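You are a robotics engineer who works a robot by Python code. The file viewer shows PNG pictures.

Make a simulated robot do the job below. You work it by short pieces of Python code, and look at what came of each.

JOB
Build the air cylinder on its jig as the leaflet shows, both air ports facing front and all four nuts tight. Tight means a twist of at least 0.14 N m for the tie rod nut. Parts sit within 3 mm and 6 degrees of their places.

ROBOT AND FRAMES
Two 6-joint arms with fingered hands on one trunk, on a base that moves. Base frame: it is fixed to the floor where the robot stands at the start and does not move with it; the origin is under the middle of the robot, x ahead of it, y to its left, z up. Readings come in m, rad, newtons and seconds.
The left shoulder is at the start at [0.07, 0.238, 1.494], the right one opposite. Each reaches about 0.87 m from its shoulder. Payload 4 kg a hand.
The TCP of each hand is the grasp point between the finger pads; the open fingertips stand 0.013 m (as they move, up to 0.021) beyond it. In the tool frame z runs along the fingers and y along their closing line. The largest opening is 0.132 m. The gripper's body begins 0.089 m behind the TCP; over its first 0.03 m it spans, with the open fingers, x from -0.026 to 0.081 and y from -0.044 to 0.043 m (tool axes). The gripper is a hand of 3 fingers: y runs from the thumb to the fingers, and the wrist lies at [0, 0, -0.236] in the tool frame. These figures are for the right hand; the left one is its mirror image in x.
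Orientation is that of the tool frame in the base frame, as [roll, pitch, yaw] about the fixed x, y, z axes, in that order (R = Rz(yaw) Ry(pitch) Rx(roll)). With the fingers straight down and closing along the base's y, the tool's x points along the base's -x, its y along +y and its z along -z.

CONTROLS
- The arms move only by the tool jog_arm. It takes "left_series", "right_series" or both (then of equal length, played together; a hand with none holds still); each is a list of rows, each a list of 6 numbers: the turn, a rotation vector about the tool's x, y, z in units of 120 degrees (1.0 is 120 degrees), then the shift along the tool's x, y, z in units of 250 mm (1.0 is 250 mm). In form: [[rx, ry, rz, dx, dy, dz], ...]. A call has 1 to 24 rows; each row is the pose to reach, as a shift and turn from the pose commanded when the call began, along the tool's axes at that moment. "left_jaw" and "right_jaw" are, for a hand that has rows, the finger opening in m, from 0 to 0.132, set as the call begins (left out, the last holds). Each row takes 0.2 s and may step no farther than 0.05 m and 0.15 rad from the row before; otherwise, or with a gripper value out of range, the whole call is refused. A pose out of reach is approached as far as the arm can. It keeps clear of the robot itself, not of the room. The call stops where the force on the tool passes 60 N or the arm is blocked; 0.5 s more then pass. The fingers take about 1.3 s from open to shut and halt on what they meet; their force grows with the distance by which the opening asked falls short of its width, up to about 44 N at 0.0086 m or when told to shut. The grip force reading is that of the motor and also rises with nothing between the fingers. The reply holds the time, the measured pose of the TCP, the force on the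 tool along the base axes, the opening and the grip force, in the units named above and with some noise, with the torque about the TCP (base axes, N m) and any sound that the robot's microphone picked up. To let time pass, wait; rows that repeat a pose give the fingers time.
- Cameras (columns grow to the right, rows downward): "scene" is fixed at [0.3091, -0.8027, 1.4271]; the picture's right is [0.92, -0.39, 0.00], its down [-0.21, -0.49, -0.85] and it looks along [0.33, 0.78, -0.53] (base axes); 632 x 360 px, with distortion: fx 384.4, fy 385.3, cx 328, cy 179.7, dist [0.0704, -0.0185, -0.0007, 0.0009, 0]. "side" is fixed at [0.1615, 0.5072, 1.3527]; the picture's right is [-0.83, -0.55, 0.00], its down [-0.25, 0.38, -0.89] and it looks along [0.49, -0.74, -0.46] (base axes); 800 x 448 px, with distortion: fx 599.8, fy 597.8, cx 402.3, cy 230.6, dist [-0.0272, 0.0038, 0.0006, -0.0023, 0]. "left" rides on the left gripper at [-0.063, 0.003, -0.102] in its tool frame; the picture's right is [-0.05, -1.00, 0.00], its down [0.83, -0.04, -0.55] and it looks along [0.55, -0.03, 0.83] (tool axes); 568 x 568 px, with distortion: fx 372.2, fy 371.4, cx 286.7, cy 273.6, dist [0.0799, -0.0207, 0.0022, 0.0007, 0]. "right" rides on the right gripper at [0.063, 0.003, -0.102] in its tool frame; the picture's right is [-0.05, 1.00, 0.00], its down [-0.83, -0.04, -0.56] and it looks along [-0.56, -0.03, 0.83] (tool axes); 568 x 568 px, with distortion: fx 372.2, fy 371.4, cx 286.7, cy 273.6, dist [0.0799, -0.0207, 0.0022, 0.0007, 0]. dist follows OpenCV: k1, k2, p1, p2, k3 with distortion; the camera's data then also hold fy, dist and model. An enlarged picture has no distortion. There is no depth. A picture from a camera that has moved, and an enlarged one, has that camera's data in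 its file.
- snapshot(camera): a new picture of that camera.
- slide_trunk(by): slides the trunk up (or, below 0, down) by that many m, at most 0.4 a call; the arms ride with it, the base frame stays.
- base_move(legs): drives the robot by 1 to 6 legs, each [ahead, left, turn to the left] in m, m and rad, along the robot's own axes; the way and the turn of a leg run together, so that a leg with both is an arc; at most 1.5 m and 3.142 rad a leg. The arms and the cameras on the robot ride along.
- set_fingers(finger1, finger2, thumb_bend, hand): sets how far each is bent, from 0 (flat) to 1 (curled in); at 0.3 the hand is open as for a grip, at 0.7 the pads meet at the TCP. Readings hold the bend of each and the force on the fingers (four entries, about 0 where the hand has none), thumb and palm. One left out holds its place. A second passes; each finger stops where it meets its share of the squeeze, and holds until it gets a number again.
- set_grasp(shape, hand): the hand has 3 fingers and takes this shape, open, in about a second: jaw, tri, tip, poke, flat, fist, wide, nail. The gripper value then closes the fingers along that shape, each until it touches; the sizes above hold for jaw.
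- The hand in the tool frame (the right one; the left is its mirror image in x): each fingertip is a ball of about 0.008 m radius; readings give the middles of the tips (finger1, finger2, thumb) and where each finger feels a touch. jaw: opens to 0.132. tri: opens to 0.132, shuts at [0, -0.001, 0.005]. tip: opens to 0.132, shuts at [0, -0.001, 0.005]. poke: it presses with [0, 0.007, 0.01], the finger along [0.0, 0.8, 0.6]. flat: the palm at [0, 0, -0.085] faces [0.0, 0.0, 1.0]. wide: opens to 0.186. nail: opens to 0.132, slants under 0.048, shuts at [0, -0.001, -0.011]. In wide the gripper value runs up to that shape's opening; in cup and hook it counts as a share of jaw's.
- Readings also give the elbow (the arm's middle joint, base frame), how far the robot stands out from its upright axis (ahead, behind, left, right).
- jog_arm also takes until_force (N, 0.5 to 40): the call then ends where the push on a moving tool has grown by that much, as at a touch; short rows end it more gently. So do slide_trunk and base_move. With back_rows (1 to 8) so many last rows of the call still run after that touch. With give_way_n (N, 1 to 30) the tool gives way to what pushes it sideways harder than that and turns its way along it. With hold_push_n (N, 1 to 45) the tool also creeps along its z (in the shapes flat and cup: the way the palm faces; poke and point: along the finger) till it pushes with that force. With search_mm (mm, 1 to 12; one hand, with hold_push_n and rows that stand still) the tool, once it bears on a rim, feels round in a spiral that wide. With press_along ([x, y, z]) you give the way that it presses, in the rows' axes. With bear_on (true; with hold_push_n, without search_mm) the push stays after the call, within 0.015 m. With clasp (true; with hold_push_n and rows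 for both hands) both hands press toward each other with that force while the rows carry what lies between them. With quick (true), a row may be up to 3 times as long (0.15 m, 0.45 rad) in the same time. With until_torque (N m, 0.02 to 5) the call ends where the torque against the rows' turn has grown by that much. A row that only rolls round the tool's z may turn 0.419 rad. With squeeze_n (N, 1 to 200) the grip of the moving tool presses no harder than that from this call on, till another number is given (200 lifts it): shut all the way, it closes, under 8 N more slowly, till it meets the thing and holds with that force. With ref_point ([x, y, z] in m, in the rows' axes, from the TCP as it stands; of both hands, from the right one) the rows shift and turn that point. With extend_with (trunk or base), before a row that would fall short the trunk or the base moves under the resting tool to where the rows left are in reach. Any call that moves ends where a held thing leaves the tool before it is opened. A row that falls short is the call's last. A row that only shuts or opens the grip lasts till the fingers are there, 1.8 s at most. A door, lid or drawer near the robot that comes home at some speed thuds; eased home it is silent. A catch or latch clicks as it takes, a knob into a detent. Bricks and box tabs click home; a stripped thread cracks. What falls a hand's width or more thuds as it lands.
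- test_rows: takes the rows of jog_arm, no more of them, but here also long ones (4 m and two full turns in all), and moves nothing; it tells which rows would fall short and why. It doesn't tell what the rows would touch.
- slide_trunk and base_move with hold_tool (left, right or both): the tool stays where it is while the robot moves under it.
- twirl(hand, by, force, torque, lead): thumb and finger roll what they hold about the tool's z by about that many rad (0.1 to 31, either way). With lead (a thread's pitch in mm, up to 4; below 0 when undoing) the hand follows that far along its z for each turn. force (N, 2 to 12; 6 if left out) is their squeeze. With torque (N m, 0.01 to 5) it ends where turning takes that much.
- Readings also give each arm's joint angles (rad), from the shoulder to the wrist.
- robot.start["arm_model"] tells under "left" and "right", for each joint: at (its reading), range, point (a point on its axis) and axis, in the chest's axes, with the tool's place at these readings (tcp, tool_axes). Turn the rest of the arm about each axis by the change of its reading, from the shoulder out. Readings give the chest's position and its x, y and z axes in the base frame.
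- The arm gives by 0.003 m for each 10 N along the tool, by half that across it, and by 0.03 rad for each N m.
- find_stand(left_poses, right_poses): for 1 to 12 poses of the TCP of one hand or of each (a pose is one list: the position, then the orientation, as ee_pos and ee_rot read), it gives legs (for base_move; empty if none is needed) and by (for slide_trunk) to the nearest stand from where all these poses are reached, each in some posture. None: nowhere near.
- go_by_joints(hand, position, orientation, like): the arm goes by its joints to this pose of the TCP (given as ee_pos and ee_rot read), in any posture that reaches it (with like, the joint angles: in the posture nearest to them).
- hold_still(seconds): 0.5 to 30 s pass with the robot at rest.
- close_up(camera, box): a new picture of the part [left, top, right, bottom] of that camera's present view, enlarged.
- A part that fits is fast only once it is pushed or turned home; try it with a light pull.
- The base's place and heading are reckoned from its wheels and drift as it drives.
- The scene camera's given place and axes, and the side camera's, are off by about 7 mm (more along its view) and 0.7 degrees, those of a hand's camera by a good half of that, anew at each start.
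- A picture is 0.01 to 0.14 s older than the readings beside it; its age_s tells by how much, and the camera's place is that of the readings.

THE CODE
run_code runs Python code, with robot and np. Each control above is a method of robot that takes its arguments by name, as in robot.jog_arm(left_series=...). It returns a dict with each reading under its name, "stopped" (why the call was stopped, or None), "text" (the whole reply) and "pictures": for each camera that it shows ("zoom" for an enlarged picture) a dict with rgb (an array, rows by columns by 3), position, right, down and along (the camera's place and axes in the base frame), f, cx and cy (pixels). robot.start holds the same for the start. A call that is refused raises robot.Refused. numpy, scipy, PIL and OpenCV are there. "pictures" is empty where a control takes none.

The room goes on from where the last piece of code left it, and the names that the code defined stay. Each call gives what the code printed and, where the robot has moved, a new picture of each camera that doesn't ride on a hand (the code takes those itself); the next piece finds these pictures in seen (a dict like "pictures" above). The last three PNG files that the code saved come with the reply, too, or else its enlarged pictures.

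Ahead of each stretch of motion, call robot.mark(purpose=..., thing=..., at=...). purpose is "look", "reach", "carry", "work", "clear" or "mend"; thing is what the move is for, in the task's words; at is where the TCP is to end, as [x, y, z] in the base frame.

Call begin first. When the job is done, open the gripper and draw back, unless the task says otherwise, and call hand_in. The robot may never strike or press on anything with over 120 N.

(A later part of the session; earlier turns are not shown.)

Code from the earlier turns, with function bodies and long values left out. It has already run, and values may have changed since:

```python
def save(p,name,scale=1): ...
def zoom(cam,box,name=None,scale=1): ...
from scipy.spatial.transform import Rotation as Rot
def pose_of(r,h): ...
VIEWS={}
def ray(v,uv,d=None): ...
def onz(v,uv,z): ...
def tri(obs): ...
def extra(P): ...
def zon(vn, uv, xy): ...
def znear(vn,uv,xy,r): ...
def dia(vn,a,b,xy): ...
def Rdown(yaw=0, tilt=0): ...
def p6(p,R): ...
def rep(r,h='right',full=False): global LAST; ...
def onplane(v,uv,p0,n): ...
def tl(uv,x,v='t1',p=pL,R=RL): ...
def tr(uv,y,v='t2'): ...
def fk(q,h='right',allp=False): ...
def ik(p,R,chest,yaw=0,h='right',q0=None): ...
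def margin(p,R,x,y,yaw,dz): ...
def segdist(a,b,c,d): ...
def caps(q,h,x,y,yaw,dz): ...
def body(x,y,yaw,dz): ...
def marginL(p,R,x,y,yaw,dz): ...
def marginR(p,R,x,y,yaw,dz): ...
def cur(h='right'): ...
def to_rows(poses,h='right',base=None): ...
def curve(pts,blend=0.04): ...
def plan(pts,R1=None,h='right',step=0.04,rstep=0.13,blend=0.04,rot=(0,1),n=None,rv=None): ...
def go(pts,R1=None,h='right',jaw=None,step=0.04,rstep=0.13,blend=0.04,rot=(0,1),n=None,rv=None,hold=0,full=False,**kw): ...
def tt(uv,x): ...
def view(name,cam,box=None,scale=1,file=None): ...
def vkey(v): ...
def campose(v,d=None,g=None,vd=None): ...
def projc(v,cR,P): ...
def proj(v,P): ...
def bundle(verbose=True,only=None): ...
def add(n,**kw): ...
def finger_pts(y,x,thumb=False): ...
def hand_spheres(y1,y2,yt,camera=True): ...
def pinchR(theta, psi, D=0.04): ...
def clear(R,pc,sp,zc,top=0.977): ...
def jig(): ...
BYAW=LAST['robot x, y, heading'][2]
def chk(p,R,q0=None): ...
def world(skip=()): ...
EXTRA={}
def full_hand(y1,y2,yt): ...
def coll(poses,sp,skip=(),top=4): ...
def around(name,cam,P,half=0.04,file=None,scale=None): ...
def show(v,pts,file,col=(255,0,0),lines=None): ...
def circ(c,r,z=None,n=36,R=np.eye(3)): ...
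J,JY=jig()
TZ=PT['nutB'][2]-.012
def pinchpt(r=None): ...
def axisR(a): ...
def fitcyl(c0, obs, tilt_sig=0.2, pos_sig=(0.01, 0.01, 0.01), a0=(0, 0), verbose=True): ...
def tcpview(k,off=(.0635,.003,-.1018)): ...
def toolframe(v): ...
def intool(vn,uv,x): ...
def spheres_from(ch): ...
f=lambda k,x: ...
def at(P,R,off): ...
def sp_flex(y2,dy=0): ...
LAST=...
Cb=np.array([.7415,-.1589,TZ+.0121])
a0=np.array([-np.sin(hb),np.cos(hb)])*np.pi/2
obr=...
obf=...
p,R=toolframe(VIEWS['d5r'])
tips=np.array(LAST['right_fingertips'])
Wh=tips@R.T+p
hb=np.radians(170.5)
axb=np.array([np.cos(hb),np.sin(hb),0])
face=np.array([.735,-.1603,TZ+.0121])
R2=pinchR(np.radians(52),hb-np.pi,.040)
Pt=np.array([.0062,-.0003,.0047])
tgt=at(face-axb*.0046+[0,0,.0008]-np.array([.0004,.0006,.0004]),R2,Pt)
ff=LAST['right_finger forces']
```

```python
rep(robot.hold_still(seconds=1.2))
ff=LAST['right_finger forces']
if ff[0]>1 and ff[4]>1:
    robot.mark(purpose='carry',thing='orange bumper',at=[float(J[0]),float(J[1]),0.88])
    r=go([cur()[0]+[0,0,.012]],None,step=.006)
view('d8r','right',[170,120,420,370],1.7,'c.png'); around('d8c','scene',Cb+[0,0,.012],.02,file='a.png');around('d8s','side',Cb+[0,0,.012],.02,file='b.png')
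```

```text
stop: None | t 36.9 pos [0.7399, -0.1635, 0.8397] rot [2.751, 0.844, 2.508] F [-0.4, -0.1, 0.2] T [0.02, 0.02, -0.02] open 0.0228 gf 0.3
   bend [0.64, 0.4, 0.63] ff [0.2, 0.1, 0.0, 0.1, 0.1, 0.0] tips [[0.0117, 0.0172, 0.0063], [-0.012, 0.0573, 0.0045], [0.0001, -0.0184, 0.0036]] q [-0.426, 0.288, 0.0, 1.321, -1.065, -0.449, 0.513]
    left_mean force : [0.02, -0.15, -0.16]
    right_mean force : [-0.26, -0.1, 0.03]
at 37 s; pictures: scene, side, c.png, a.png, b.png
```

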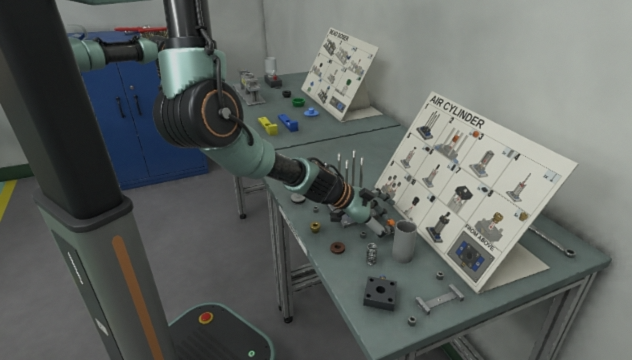

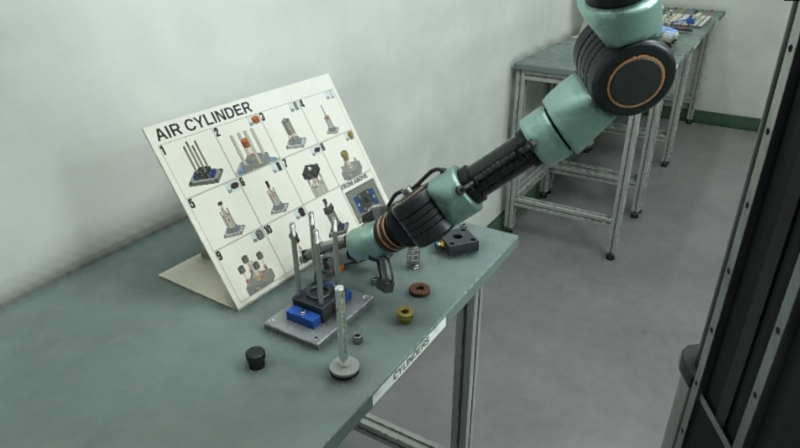

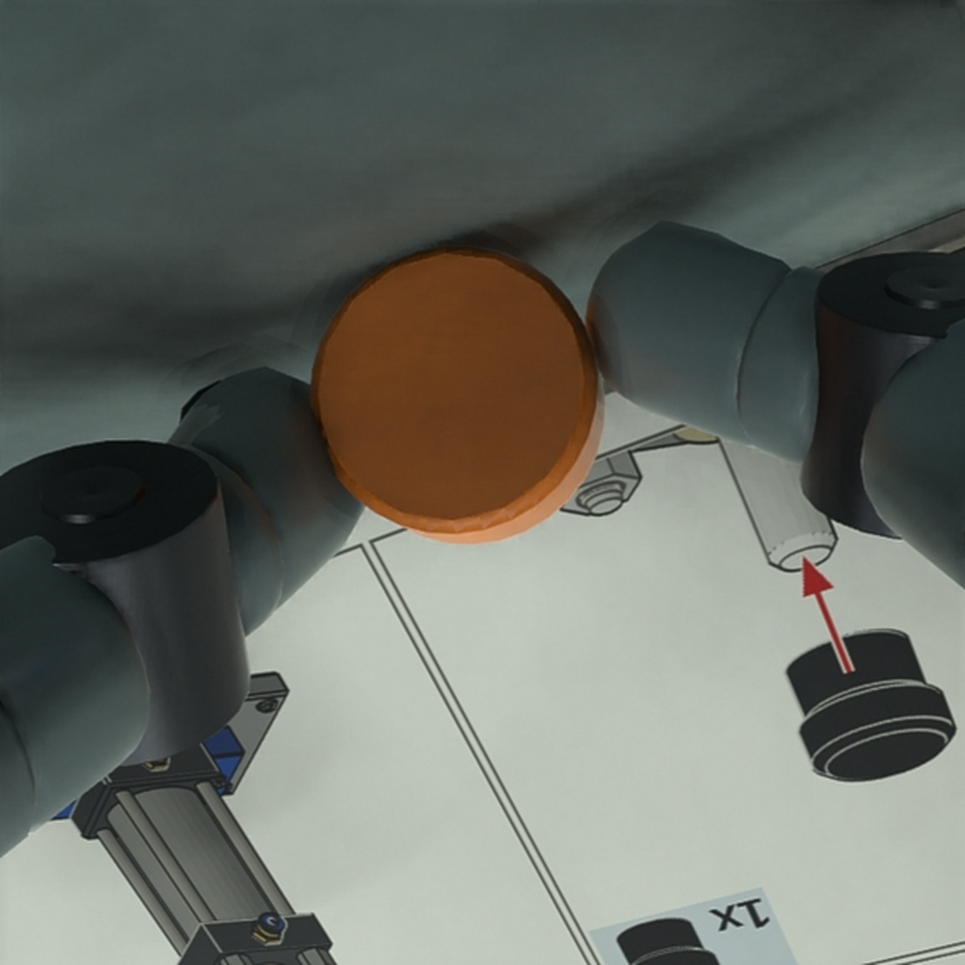

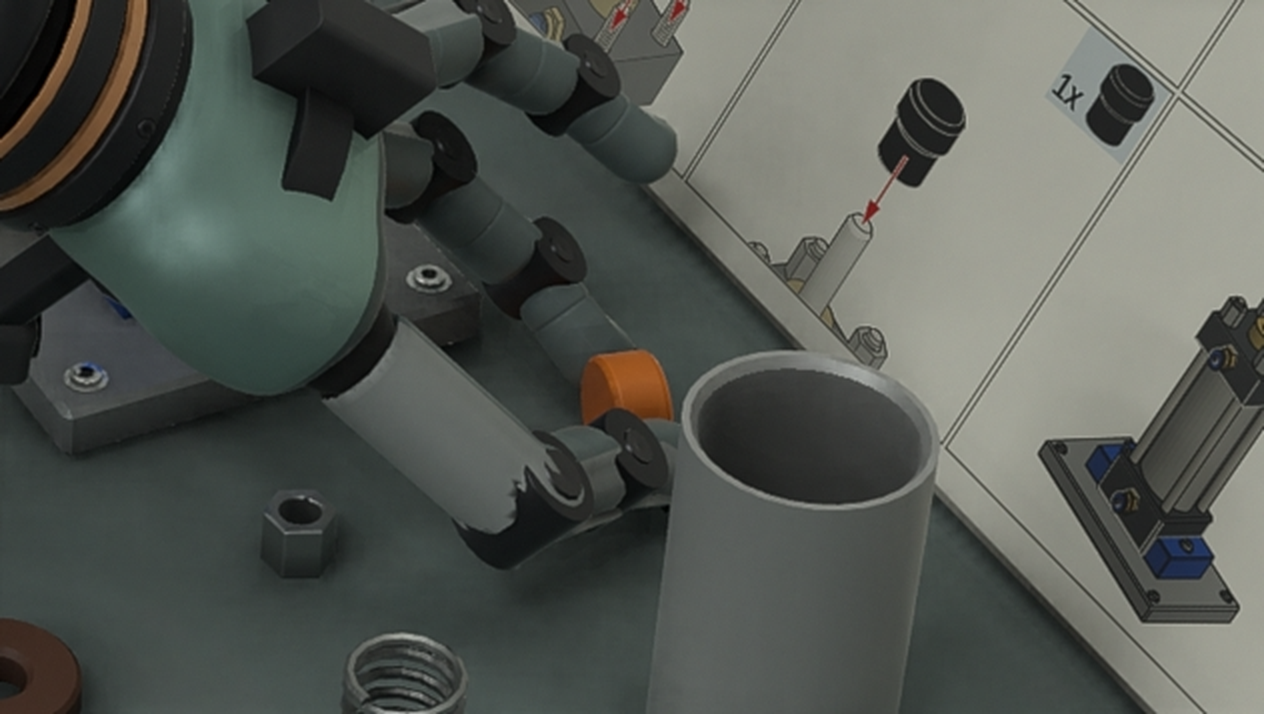

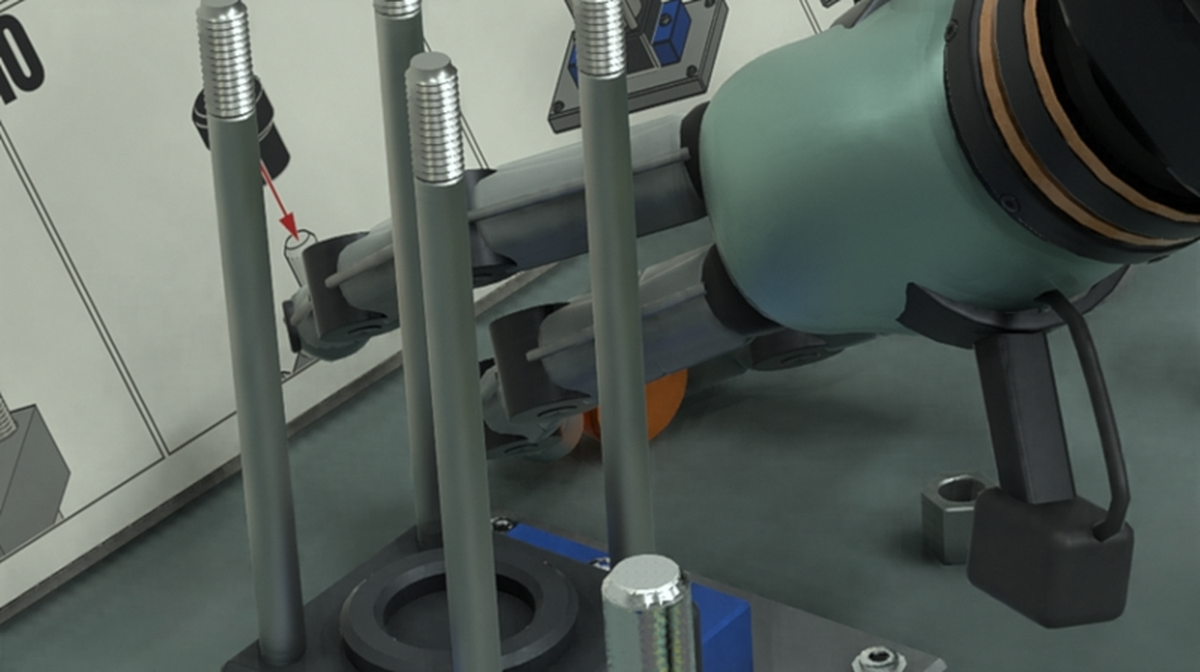

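```python
rep(robot.set_fingers(finger1=0.68,thumb_bend=0.66,hand='right'))
ff=LAST['right_finger forces']
if ff[0]>1 and ff[4]>1:
    robot.mark(purpose='carry',thing='orange bumper',at=[float(J[0]),float(J[1]),0.88])
    r=go([cur()[0]+[0,0,.012]],None,step=.006)
view('d8r','right',[170,120,420,370],1.7,'c.png'); around('d8c','scene',Cb+[0,0,.012],.02,file='a.png');around('d8s','side',Cb+[0,0,.012],.02,file='b.png')
```

```text
stop: None | t 38.0 pos [0.7399, -0.1636, 0.8397] rot [2.751, 0.844, 2.508] F [0.1, 0.2, -0.2] T [0.0, 0.03, -0.01] open 0.0197 gf 3.7
   bend [0.65, 0.4, 0.66] ff [3.7, 0.0, 0.0, 0.1, 3.7, 0.0] tips [[0.0118, 0.016, 0.0061], [-0.012, 0.0573, 0.0045], [0.0001, -0.0159, 0.0034]] q [-0.426, 0.288, 0.0, 1.321, -1.065, -0.449, 0.513]
    left_mean force : [-0.14, 0.06, 0.06]
    right_mean force : [0.06, -0.14, -0.11]
    right_touch : [[0.0099, 0.0096, 0.0062], None, [0.0007, -0.0116, 0.004]]
stop: None | t 39.2 pos [0.7387, -0.1643, 0.8508] rot [2.75, 0.845, 2.507] F [0.0, 0.6, -0.4] T [0.02, -0.02, -0.02] open 0.0194 gf 3.6
   bend [0.64, 0.4, 0.66] ff [3.7, 0.0, 0.0, 0.0, 3.8, 0.1] tips [[0.0107, 0.0169, 0.0054], [-0.012, 0.0573, 0.0045], [0.0001, -0.0159, 0.0034]] q [-0.456, 0.302, 0.0, 1.386, -0.993, -0.471, 0.45]
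    right_touch : [[0.0102, 0.0106, 0.0062], None, [0.001, -0.0108, 0.0034]]
    right joints allow a turn about the tool's z of : [2.443, -3.491]
at 39 s; pictures: scene, side, c.png, a.png, b.png
```

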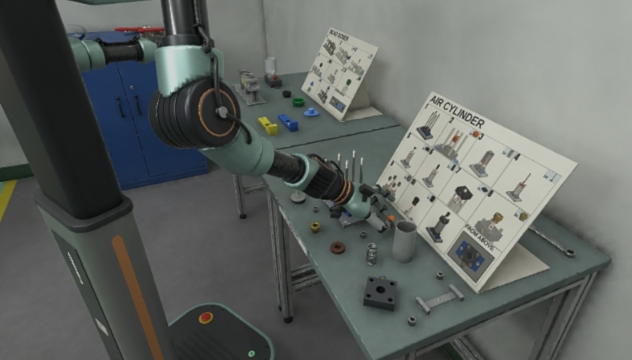

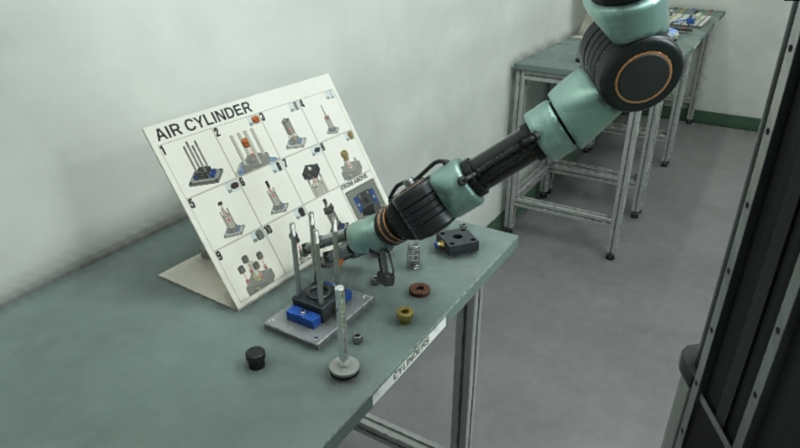

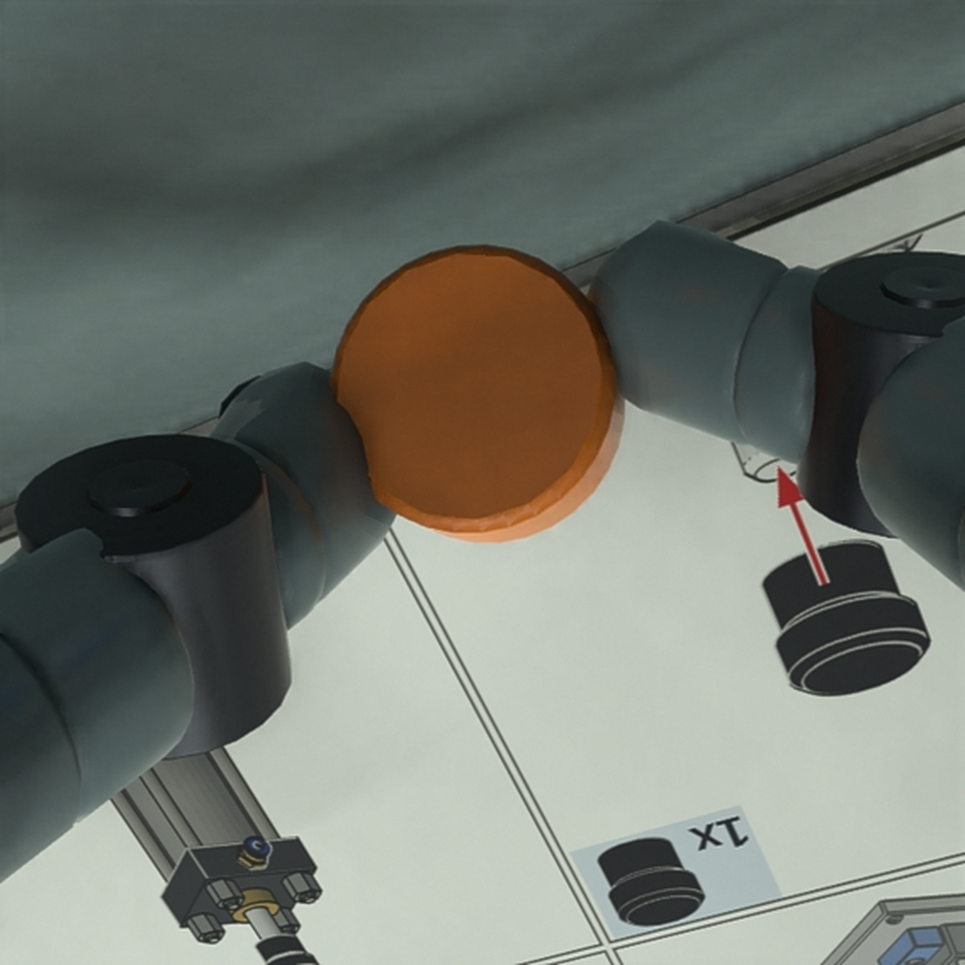

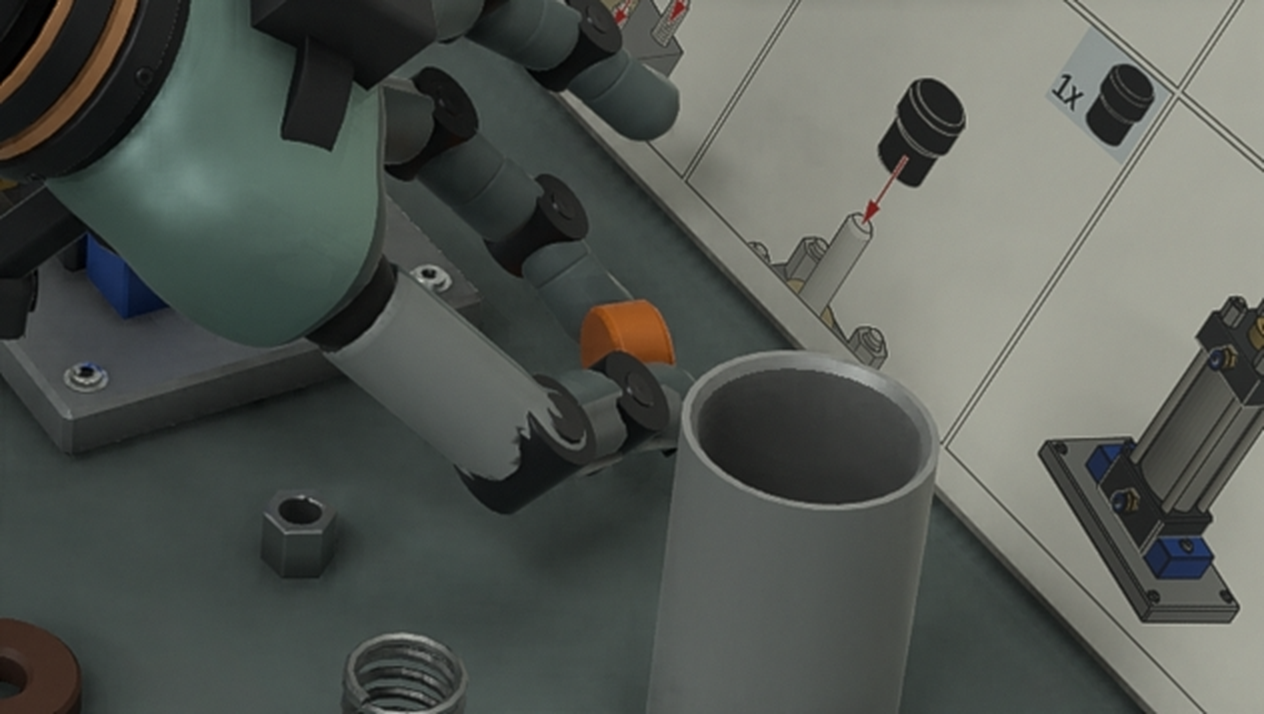

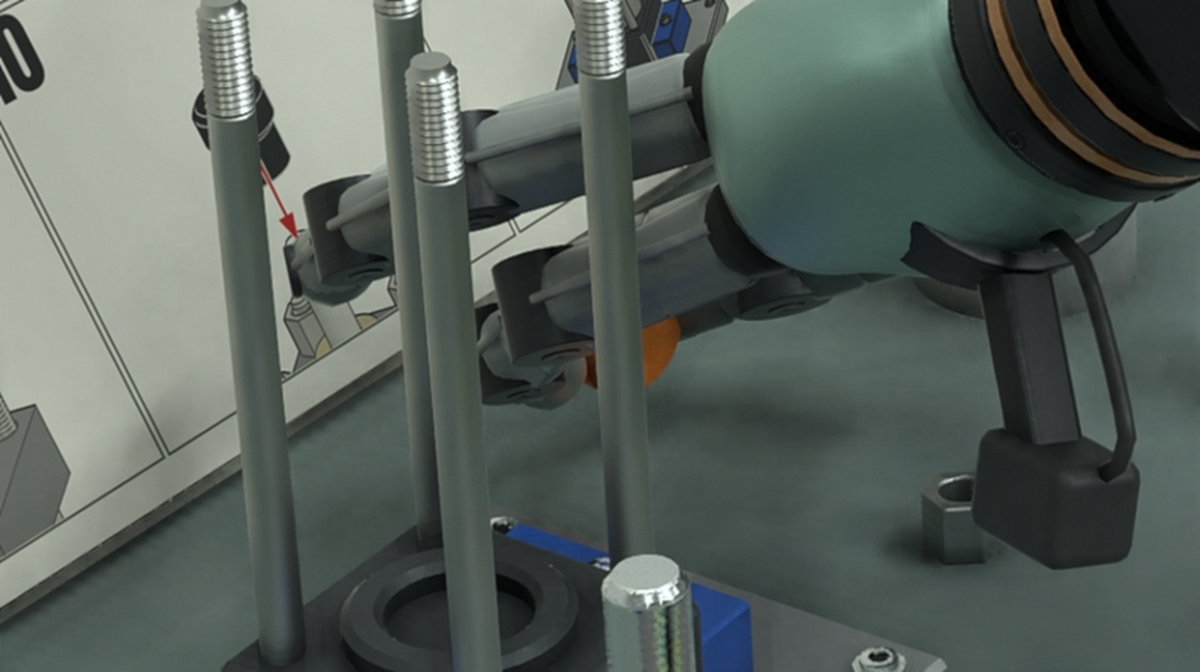

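```python
view('d8r2','right',[0,120,568,568],1.7,'c.png')
obr=[('d8r',('c',0,.011),[(345,350),(390,282),(470,251),(550,277),(600,370),(575,460),(480,517),(410,507)]),('d8r',('c',-.001,.0121),[(400,268),(470,245),(540,262),(590,312)]),('d8r',('c',-.0103,.0121),[(623,420),(600,485),(545,531),(490,543),(440,533)])]
obf=[('d8c',('c',-.0005,.0116),[(582,340),(588,315),(602,304)]),('d8c',('c',-.0105,.012),[(648,303),(665,322),(675,360)]),('d8s',('c',-.0005,.0116),[(660,375),(673,355),(680,325)])]
cH,RH=fitcyl(face+[0,0,.011],obr,a0=a0,tilt_sig=.1); cA,RA=fitcyl(face+[0,0,.011],obr+obf,a0=a0,tilt_sig=.1)
p,R=toolframe(VIEWS['d8r']); print('in tool',R.T@(cH-p)*1000,R.T@RH[:,2],R.T@(cA-p)*1000,R.T@RA[:,2],(p-cur()[0])*1000)
j={'dip1':intool('d8r',(926,287),.01984),'dipT':intool('d8r',(140,487),.0095),'tip1':intool('d8r',(681,313),.012),'tipT':intool('d8r',(316,457),0)}
for k in j: print(k,j[k]*1000)
```

```text
centre [ 0.7342 -0.1617  0.8429] axis [-0.9889  0.1483 -0.0081] sd mm [0.4173 0.1326 0.1274] sd rad [0.0252 0.0134]
    d8r ('c', 0, 0.011) [ 0.04 -0.13 -0.25 -0.16 -0.1  -0.07  0.04  0.  ]
    d8r ('c', -0.001, 0.0121) [0.07 0.03 0.19 0.37]
    d8r ('c', -0.0103, 0.0121) [ 0.11 -0.09 -0.09 -0.    0.1 ]
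centre [ 0.7337 -0.1616  0.8433] axis [-0.9919  0.1207  0.0386] sd mm [0.0899 0.0834 0.0934] sd rad [0.0153 0.012 ]
    d8r ('c', 0, 0.011) [ 0.01 -0.17 -0.32 -0.27 -0.08  0.18  0.42  0.27]
    d8r ('c', -0.001, 0.0121) [0.09 0.03 0.15 0.33]
    d8r ('c', -0.0103, 0.0121) [ 0.26 -0.04 -0.15 -0.17 -0.17]
    d8c ('c', -0.0005, 0.0116) [-0.13 -0.26 -1.35]
    d8c ('c', -0.0105, 0.012) [-0.03 -0.32 -0.15]
    d8s ('c', -0.0005, 0.0116) [-0.09 -0.14  0.09]
in tool [ 8.789  -1.7295  1.1908] [ 0.5943 -0.1828 -0.7832] [ 8.7841 -1.7195  0.5602] [ 0.5501 -0.1971 -0.8115] [-0.2047  0.8827 -0.1679]
dip1 [19.84   31.6509 -9.2275]
dipT [  9.5    -25.7413 -14.9272]
tip1 [12.     16.5261  6.6254]
tipT [ -0.     -15.4678   6.4577]
at 39 s; pictures: c.png
```

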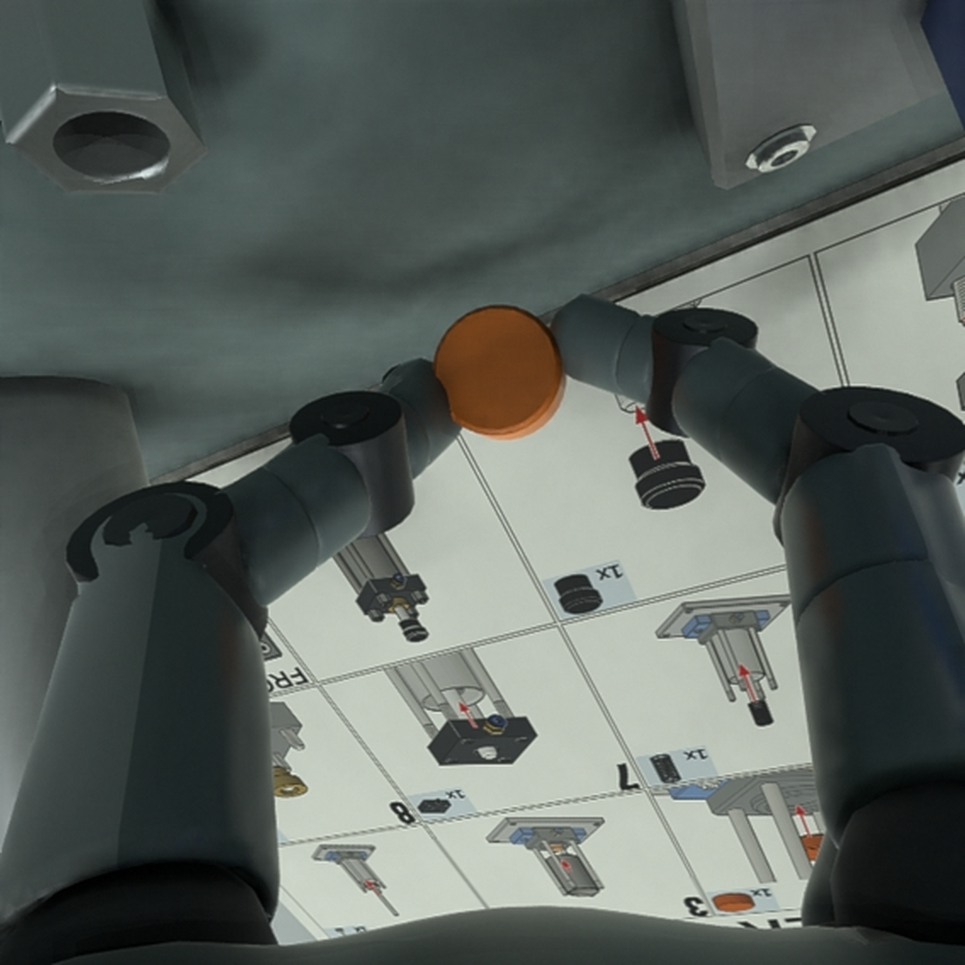

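```python
j['pip1']=intool('d8r2',(882,417),.0209); j['pipT']=intool('d8r2',(151,518),.0102); j['tipT']=np.array([0,-.0157,.0042]); j['tip1']=np.array([0,.0165,.006]); print(j)
f=lambda k,x:[x,j[k][1]*1000,j[k][2]*1000]
spB=sp_flex(57)
BTOP=np.array([.0088,-.0017,.0009]); BAX=np.array([.585,-.187,-.789]); BAX/=np.linalg.norm(BAX); BBOT=BTOP-BAX*.0114
def placeR(psi,tilt=0):
    # bumper axis up; hand leans toward -y turned by psi; tilt>0 stands the hand more upright
    back=np.array([0,0,-1.]); e=back-BAX*(back@BAX); e/=np.linalg.norm(e); Tf=np.array([np.cross(-e,BAX),-e,BAX]).T
    return Rot.from_euler('z',psi).as_matrix()@Rot.from_euler('x',-tilt).as_matrix()@Tf.T
print(placeR(0),placeR(0,.1)[:,2])
for tilt in (0,3,6):
  for du in (0,.002,.004):
    b=max(((min(c.values()),ps,dv,c) for ps in range(-30,31,2) for dv in (-.001,0,.001) for R in [placeR(np.radians(ps),np.radians(tilt))] for c in [clear(R,BBOT-R.T@[dv if du else 0,du,0],spB,.865,top=.9797)]),key=lambda a:a[0]); print(tilt,du,b)
save(VIEWS['sA'],'a.png',0.2)
```

```text
{'dip1': array([ 0.0198,  0.0317, -0.0092]), 'dipT': array([ 0.0095, -0.0257, -0.0149]), 'tip1': array([0.    , 0.0165, 0.006 ]), 'tipT': array([ 0.    , -0.0157,  0.0042]), 'pip1': array([ 0.0209,  0.0431, -0.0417]), 'pipT': array([ 0.0102, -0.0461, -0.0412])}
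[[ 0.3045  0.9525  0.    ]
 [ 0.7516 -0.2403  0.6142]
 [ 0.5851 -0.187  -0.7891]] [ 0.      0.5324 -0.8465]
0 0 (-2.3, -8, -0.001, {'f1': -2.2, 'f2': 15.7, 'th': 1.3, 'palm': 8.1, 'cam': -2.3})
0 0.002 (-2.6, -12, 0.001, {'f1': -2.6, 'f2': 14.9, 'th': 4.7, 'palm': 5.1, 'cam': -2.4})
0 0.004 (-2.9, -12, 0.001, {'f1': -2.1, 'f2': 14.0, 'th': 3.2, 'palm': 3.1, 'cam': -2.9})
3 0 (-2.1, -8, -0.001, {'f1': -1.8, 'f2': 15.9, 'th': 2.4, 'palm': 3.4, 'cam': -2.1})
3 0.002 (-2.1, -10, 0.001, {'f1': -1.3, 'f2': 15.5, 'th': 4.9, 'palm': 0.6, 'cam': -2.1})
3 0.004 (-2.1, -12, 0.001, {'f1': -1.6, 'f2': 14.2, 'th': 2.8, 'palm': -1.8, 'cam': -2.1})
6 0 (-1.2, -6, -0.001, {'f1': -0.5, 'f2': 16.5, 'th': 2.5, 'palm': -1.0, 'cam': -1.2})
6 0.002 (-1.6, -2, -0.001, {'f1': 1.4, 'f2': 15.7, 'th': 2.9, 'palm': -1.5, 'cam': -1.6})
6 0.004 (-2.4, 2, -0.001, {'f1': 2.4, 'f2': 16.7, 'th': 2.8, 'palm': -2.4, 'cam': -1.8})
at 39 s; pictures: a.png
```

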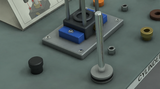

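```python
p1,R1_=VIEWS['r1a']['pose']
def tl2(vn,uv,y): return (R1_.T@(onplane(VIEWS[vn],uv,p1+R1_@np.array([0,y,0]),R1_[:,1])-p1))*1000
for y in (-.008,): print([tl2('h1c',u,y) for u in ((316,197),(252,125),(376,148),(312,70))])
print([tl2('h1s',u,.014) for u in ((727,219),(685,178),(718,103),(770,140))])
print('widths',tri({'h1s':(806,136),'h1c':(252,125)}) )
def cam_box():
    c=np.array([.0634,.003,-.1018]); al=np.array([-.556,0,.831]); dn=np.array([-.831,0,-.556]); out=[]
    for a in (-.019,-.008,.003):
        for b in (-.009,0,.009):
            for y in (-.009,0,.009): out.append(c+al*a+dn*b+[0,y,0])
    for x in np.linspace(.028,.05,4):
        for y in(-.002,.008): out.append(np.array([x,y,-.109]))
    return np.array(out)
cb_=cam_box(); print(cb_.min(0),cb_.max(0))
def newcam(sp):
    k=sp[0]!='cam'; return np.r_[sp[0][k],['cam']*len(cb_)],np.r_[sp[1][k],cb_],np.r_[sp[2][k],np.full(len(cb_),.003)]
spB=newcam(spB)
for tilt in (0,2,4):
  for du in (0,.002,.004):
    b=max(((min(c.values()),ps,dv,c) for ps in range(-16,17,2) for dv in ((-.001,0,.001) if du else (0,)) for R in [placeR(np.radians(ps),np.radians(tilt))] for c in [clear(R,BBOT-R.T@[dv,du,0],spB,.865,top=.9797)]),key=lambda a:a[0]); print(tilt,du,b)
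save(VIEWS['sA'],'a.png',0.2)
```

```text
[array([  70.5217,   -8.    , -106.2517]), array([  85.1621,   -8.    , -123.6952]), array([  58.1748,   -8.    , -115.4948]), array([  73.0594,   -8.    , -134.0177])]
[array([  74.0119,   14.    , -105.8344]), array([  60.9223,   14.    , -113.2143]), array([  71.8116,   14.    , -132.6719]), array([  87.6949,   14.    , -126.7817])]
widths [ 0.6383 -0.1897  1.1274]
[ 0.028  -0.006  -0.1226] [ 0.0814  0.012  -0.0943]
0 0 (-0.6, -4, 0, {'f1': -0.4, 'f2': 16.4, 'th': -0.6, 'palm': 8.7, 'cam': 2.9})
0 0.002 (0.8, -4, 0.001, {'f1': 1.3, 'f2': 16.7, 'th': 0.8, 'palm': 6.5, 'cam': 2.9})
0 0.004 (2.0, -4, 0.001, {'f1': 2.0, 'f2': 16.3, 'th': 2.6, 'palm': 4.7, 'cam': 2.7})
2 0 (-0.2, -4, 0, {'f1': -0.2, 'f2': 16.6, 'th': 0.1, 'palm': 5.6, 'cam': 2.9})
2 0.002 (1.5, -4, 0.001, {'f1': 1.6, 'f2': 16.9, 'th': 1.5, 'palm': 3.4, 'cam': 3.2})
2 0.004 (2.3, -2, 0, {'f1': 2.5, 'f2': 16.1, 'th': 2.7, 'palm': 2.3, 'cam': 3.0})
4 0 (0.1, -4, 0, {'f1': 0.1, 'f2': 16.7, 'th': 0.9, 'palm': 2.6, 'cam': 3.5})
4 0.002 (1.2, 0, -0.001, {'f1': 2.1, 'f2': 16.2, 'th': 1.2, 'palm': 1.8, 'cam': 3.1})
4 0.004 (0.5, 4, -0.001, {'f1': 2.0, 'f2': 17.5, 'th': 1.0, 'palm': 0.5, 'cam': 3.5})
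at 39 s; pictures: a.png
```

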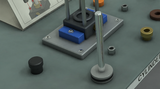

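```python
RP=placeR(JY+np.radians(-4),np.radians(2)); Rj=Rot.from_euler('z',JY).as_matrix()
EXTRA.pop('bumpE',None)
Pover=J+Rj@[.0005,.003,0]; Pover[2]=.9797+.012
def plan_pt(off,pts,R1,**k):
    # path of the tool-fixed point off
    global LAST
    L0=LAST; p,R=cur(); LAST=dict(LAST,right_ee_pos=p+R@off)
    try: ps=plan(pts,R1,**k)
    finally: LAST=L0
    return [(P-R@off,R) for P,R in ps]
def qpath(ps):
    q=LAST['right_joint angles']; out=[]
    for p,R in ps:
        q,e,el=ik(p,R,np.array(LAST['chest position']),BYAW,'right',q); out.append(np.r_[q,e])
    out=np.array(out); print('q min',out.min(0).round(2),'max',out.max(0).round(2),'max step',np.abs(np.diff(out,axis=0)).max(0).round(2) if len(out)>1 else '')
ps=plan_pt(BBOT,[[.72,-.16,.93],[.70,-.135,1.012],Pover+[0,0,.02],Pover],RP,rot=(0,.8),blend=.04,rstep=.14)
c=coll(ps,spB,top=5); qpath(ps); t=robot.test_rows(right_series=to_rows(ps))['text']; print(len(ps),t)
if c>8 and 'fall short' not in t:
    robot.mark(purpose='carry',thing='orange bumper',at=at([J[0],J[1],.866],RP,BBOT).tolist())
    rep(robot.jog_arm(right_series=to_rows(ps)))
    Pb=cur()[0]+cur()[1]@BBOT; print(Pb,Pover)
    around('e1s','side',Pb,.02,file='a.png');around('e1c','scene',Pb,.02,file='b.png');view('e1r','right',[130,90,450,410],1.7,'c.png')
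```

```text
clearance [('tr_pp', (14.4, 'f1', 19)), ('tr_mp', (15.1, 'th', 19)), ('tr_pm', (16.0, 'f2', 19)), ('tr_mm', (19.0, 'th', 19)), ('plate', (21.2, 'f1', 0))]
q min [-0.96  0.31  0.    1.43 -0.85 -0.91  0.2   0.  ] max [-0.47  1.57  0.    1.93  2.33 -0.33  0.97  0.01] max step [0.16 0.26 0.   0.11 0.34 0.24 0.27 0.01]
20 right hand would fall short: row 12, 13, 14, 15 (row 12: the arm can't take that pose from this posture; short by 0.015 m and 0.14 rad; another posture of the arm reaches the last pose; with extend_with the robot looks for a place from which the rows are in reach)
right fingertips at the last pose, as now bent (base frame): [[0.699, -0.044, 0.998], [0.729, -0.074, 0.978], [0.664, -0.046, 0.998]]
at 39 s; pictures: scene, side
```

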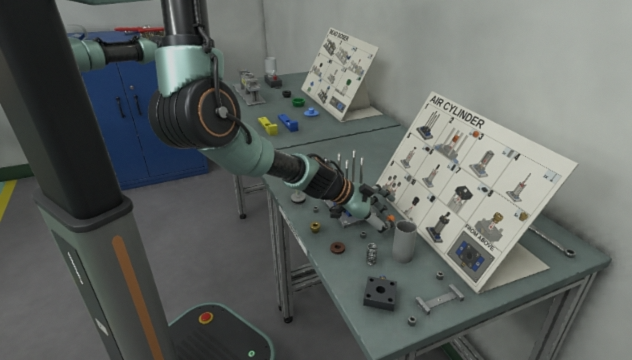

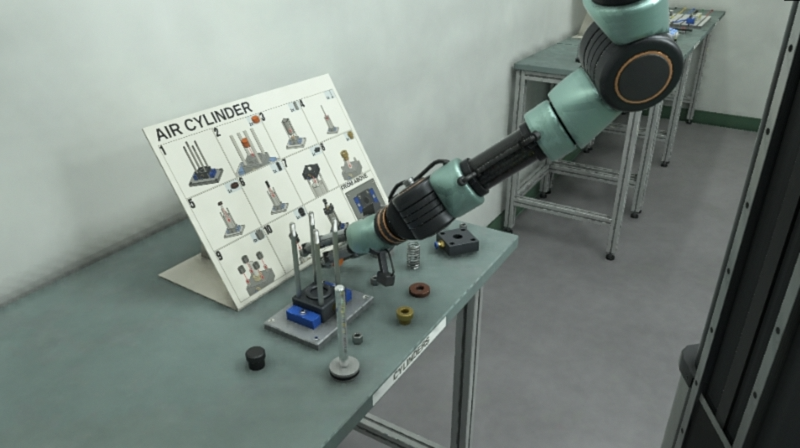

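```python
def plan2(off,pts,R1,N,fr,blend=.04):
    p0,R0=cur(); out,L=curve([p0+R0@off]+list(pts),blend); rv=Rot.from_matrix(R1@R0.T).as_rotvec()
    w=np.minimum(1,np.minimum(np.arange(1,N+1),np.arange(N,0,-1))/2.5); u=np.cumsum(w)/w.sum(); s=fr(u)
    P=np.stack([np.interp(s*L[-1],L,out[:,i]) for i in range(3)],1); Rs=[Rot.from_rotvec(rv*a).as_matrix()@R0 for a in u]
    return [(P[i]-Rs[i]@off,Rs[i]) for i in range(N)]
for nm,fr in (('a',lambda u:1-(1-u)**1.6),('b',lambda u:1-(1-u)**2.0)):
    ps=plan2(BBOT,[[.72,-.16,.93],[.70,-.135,1.018],Pover+[0,0,.026],Pover+[0,0,.004]],RP,21,fr)
    c=coll(ps,spB,top=5); qpath(ps); t=robot.test_rows(right_series=to_rows(ps))['text']; print(nm,np.linalg.norm(np.diff([p for p,R in ps],axis=0),axis=1).max(),t[:200])
print(chk(*ps[-1]),chk(at([J[0],J[1],.866],RP,BBOT),RP))
save(VIEWS['sA'],'a.png',0.2)
```

```text
clearance [('tr_pm', (16.0, 'f2', 20)), ('tr_pp', (17.7, 'f1', 20)), ('tr_mp', (18.4, 'th', 20)), ('plate', (21.5, 'f1', 0)), ('tr_mm', (21.9, 'th', 20))]
q min [-0.77  0.31  0.    1.44 -0.87 -1.01  0.21  0.  ] max [-0.47  1.29  0.    2.17  1.53 -0.5   1.04  0.  ] max step [0.05 0.16 0.   0.13 0.21 0.1  0.17 0.  ]
a 0.0218003138052855 every row is in reach
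right fingertips at the last pose, as now bent (base frame): [[0.699, -0.044, 1.002], [0.729, -0.074, 0.982], [0.664, -0.046, 1.002]]
clearance [('tr_pm', (16.0, 'f2', 20)), ('tr_pp', (17.7, 'f1', 20)), ('tr_mp', (18.3, 'th', 19)), ('tr_mm', (21.4, 'th', 18)), ('plate', (22.1, 'f1', 0))]
q min [-0.73  0.32  0.    1.45 -0.86 -1.07  0.21  0.  ] max [-0.48  1.09  0.    2.21  1.53 -0.51  0.92  0.  ] max step [0.06 0.14 0.   0.15 0.22 0.12 0.15 0.  ]
b 0.026232225584511815 every row is in reach
right fingertips at the last pose, as now bent (base frame): [[0.699, -0.044, 1.002], [0.729, -0.074, 0.982], [0.664, -0.046, 1.002]]
(array([-0.59,  1.04,  0.  ,  1.85,  1.53, -0.75,  0.75]), np.float64(0.0), array([ 0.46, -0.37,  1.34])) (array([-0.32,  0.59,  0.  ,  1.37,  1.36, -0.93,  0.35]), np.float64(0.0), array([ 0.42, -0.28,  1.23]))
at 39 s; pictures: scene, side, a.png
```

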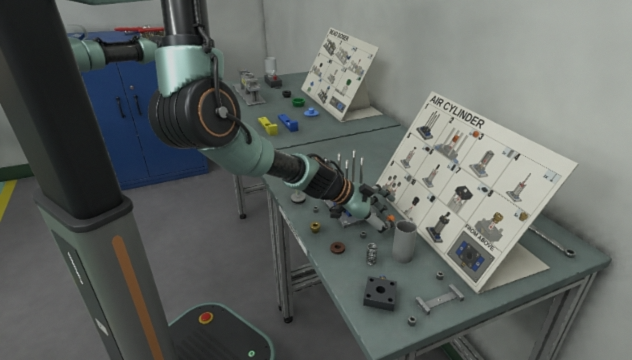

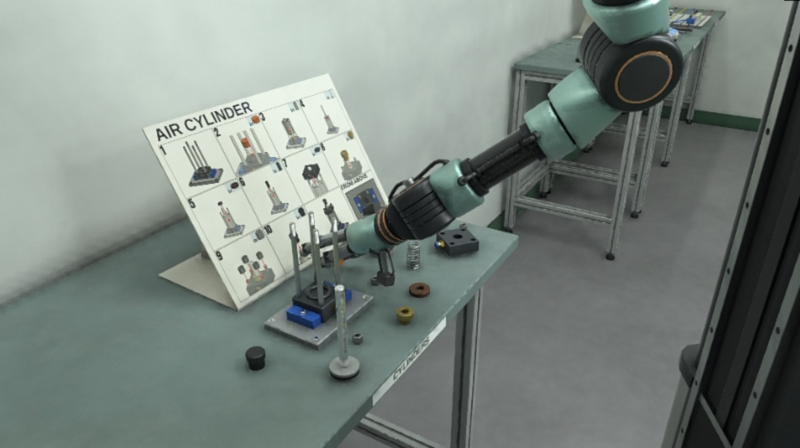

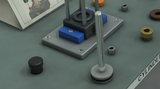

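```python
robot.mark(purpose='carry',thing='orange bumper',at=at([J[0],J[1],.866],RP,BBOT).tolist())
rep(robot.jog_arm(right_series=to_rows(ps)))
Pb=cur()[0]+cur()[1]@BBOT; print(Pb,Pover,Rot.from_matrix(cur()[1]@RP.T).as_rotvec())
around('e1s','side',Pb-[0,0,.01],.02,file='a.png');around('e1c','scene',Pb,.02,file='b.png');view('e1r','right',[130,90,450,410],1.7,'c.png')
```

```text
stop: None | t 43.8 pos [0.6803, -0.0534, 1.0035] rot [-2.933, -0.593, 1.171] F [1.1, 0.0, 0.0] T [0.02, 0.01, -0.03] open 0.0194 gf 3.5
   bend [0.64, 0.4, 0.66] ff [3.7, 0.0, 0.1, 0.0, 3.7, 0.0] tips [[0.0107, 0.0169, 0.0054], [-0.012, 0.0573, 0.0045], [0.0001, -0.0159, 0.0034]] q [-0.607, 1.058, 0.0, 1.857, 1.543, -0.73, 0.75]
    right_touch : [[0.0106, 0.0105, 0.0065], None, [0.0009, -0.0115, 0.0043]]
    right joints allow a turn about the tool's z of : [2.269, -3.665]
[ 0.6816 -0.0461  0.9966] [ 0.68   -0.0457  0.9917] [-0.0023 -0.0065 -0.0011]
at 44 s; pictures: scene, side, a.png, b.png, c.png
```

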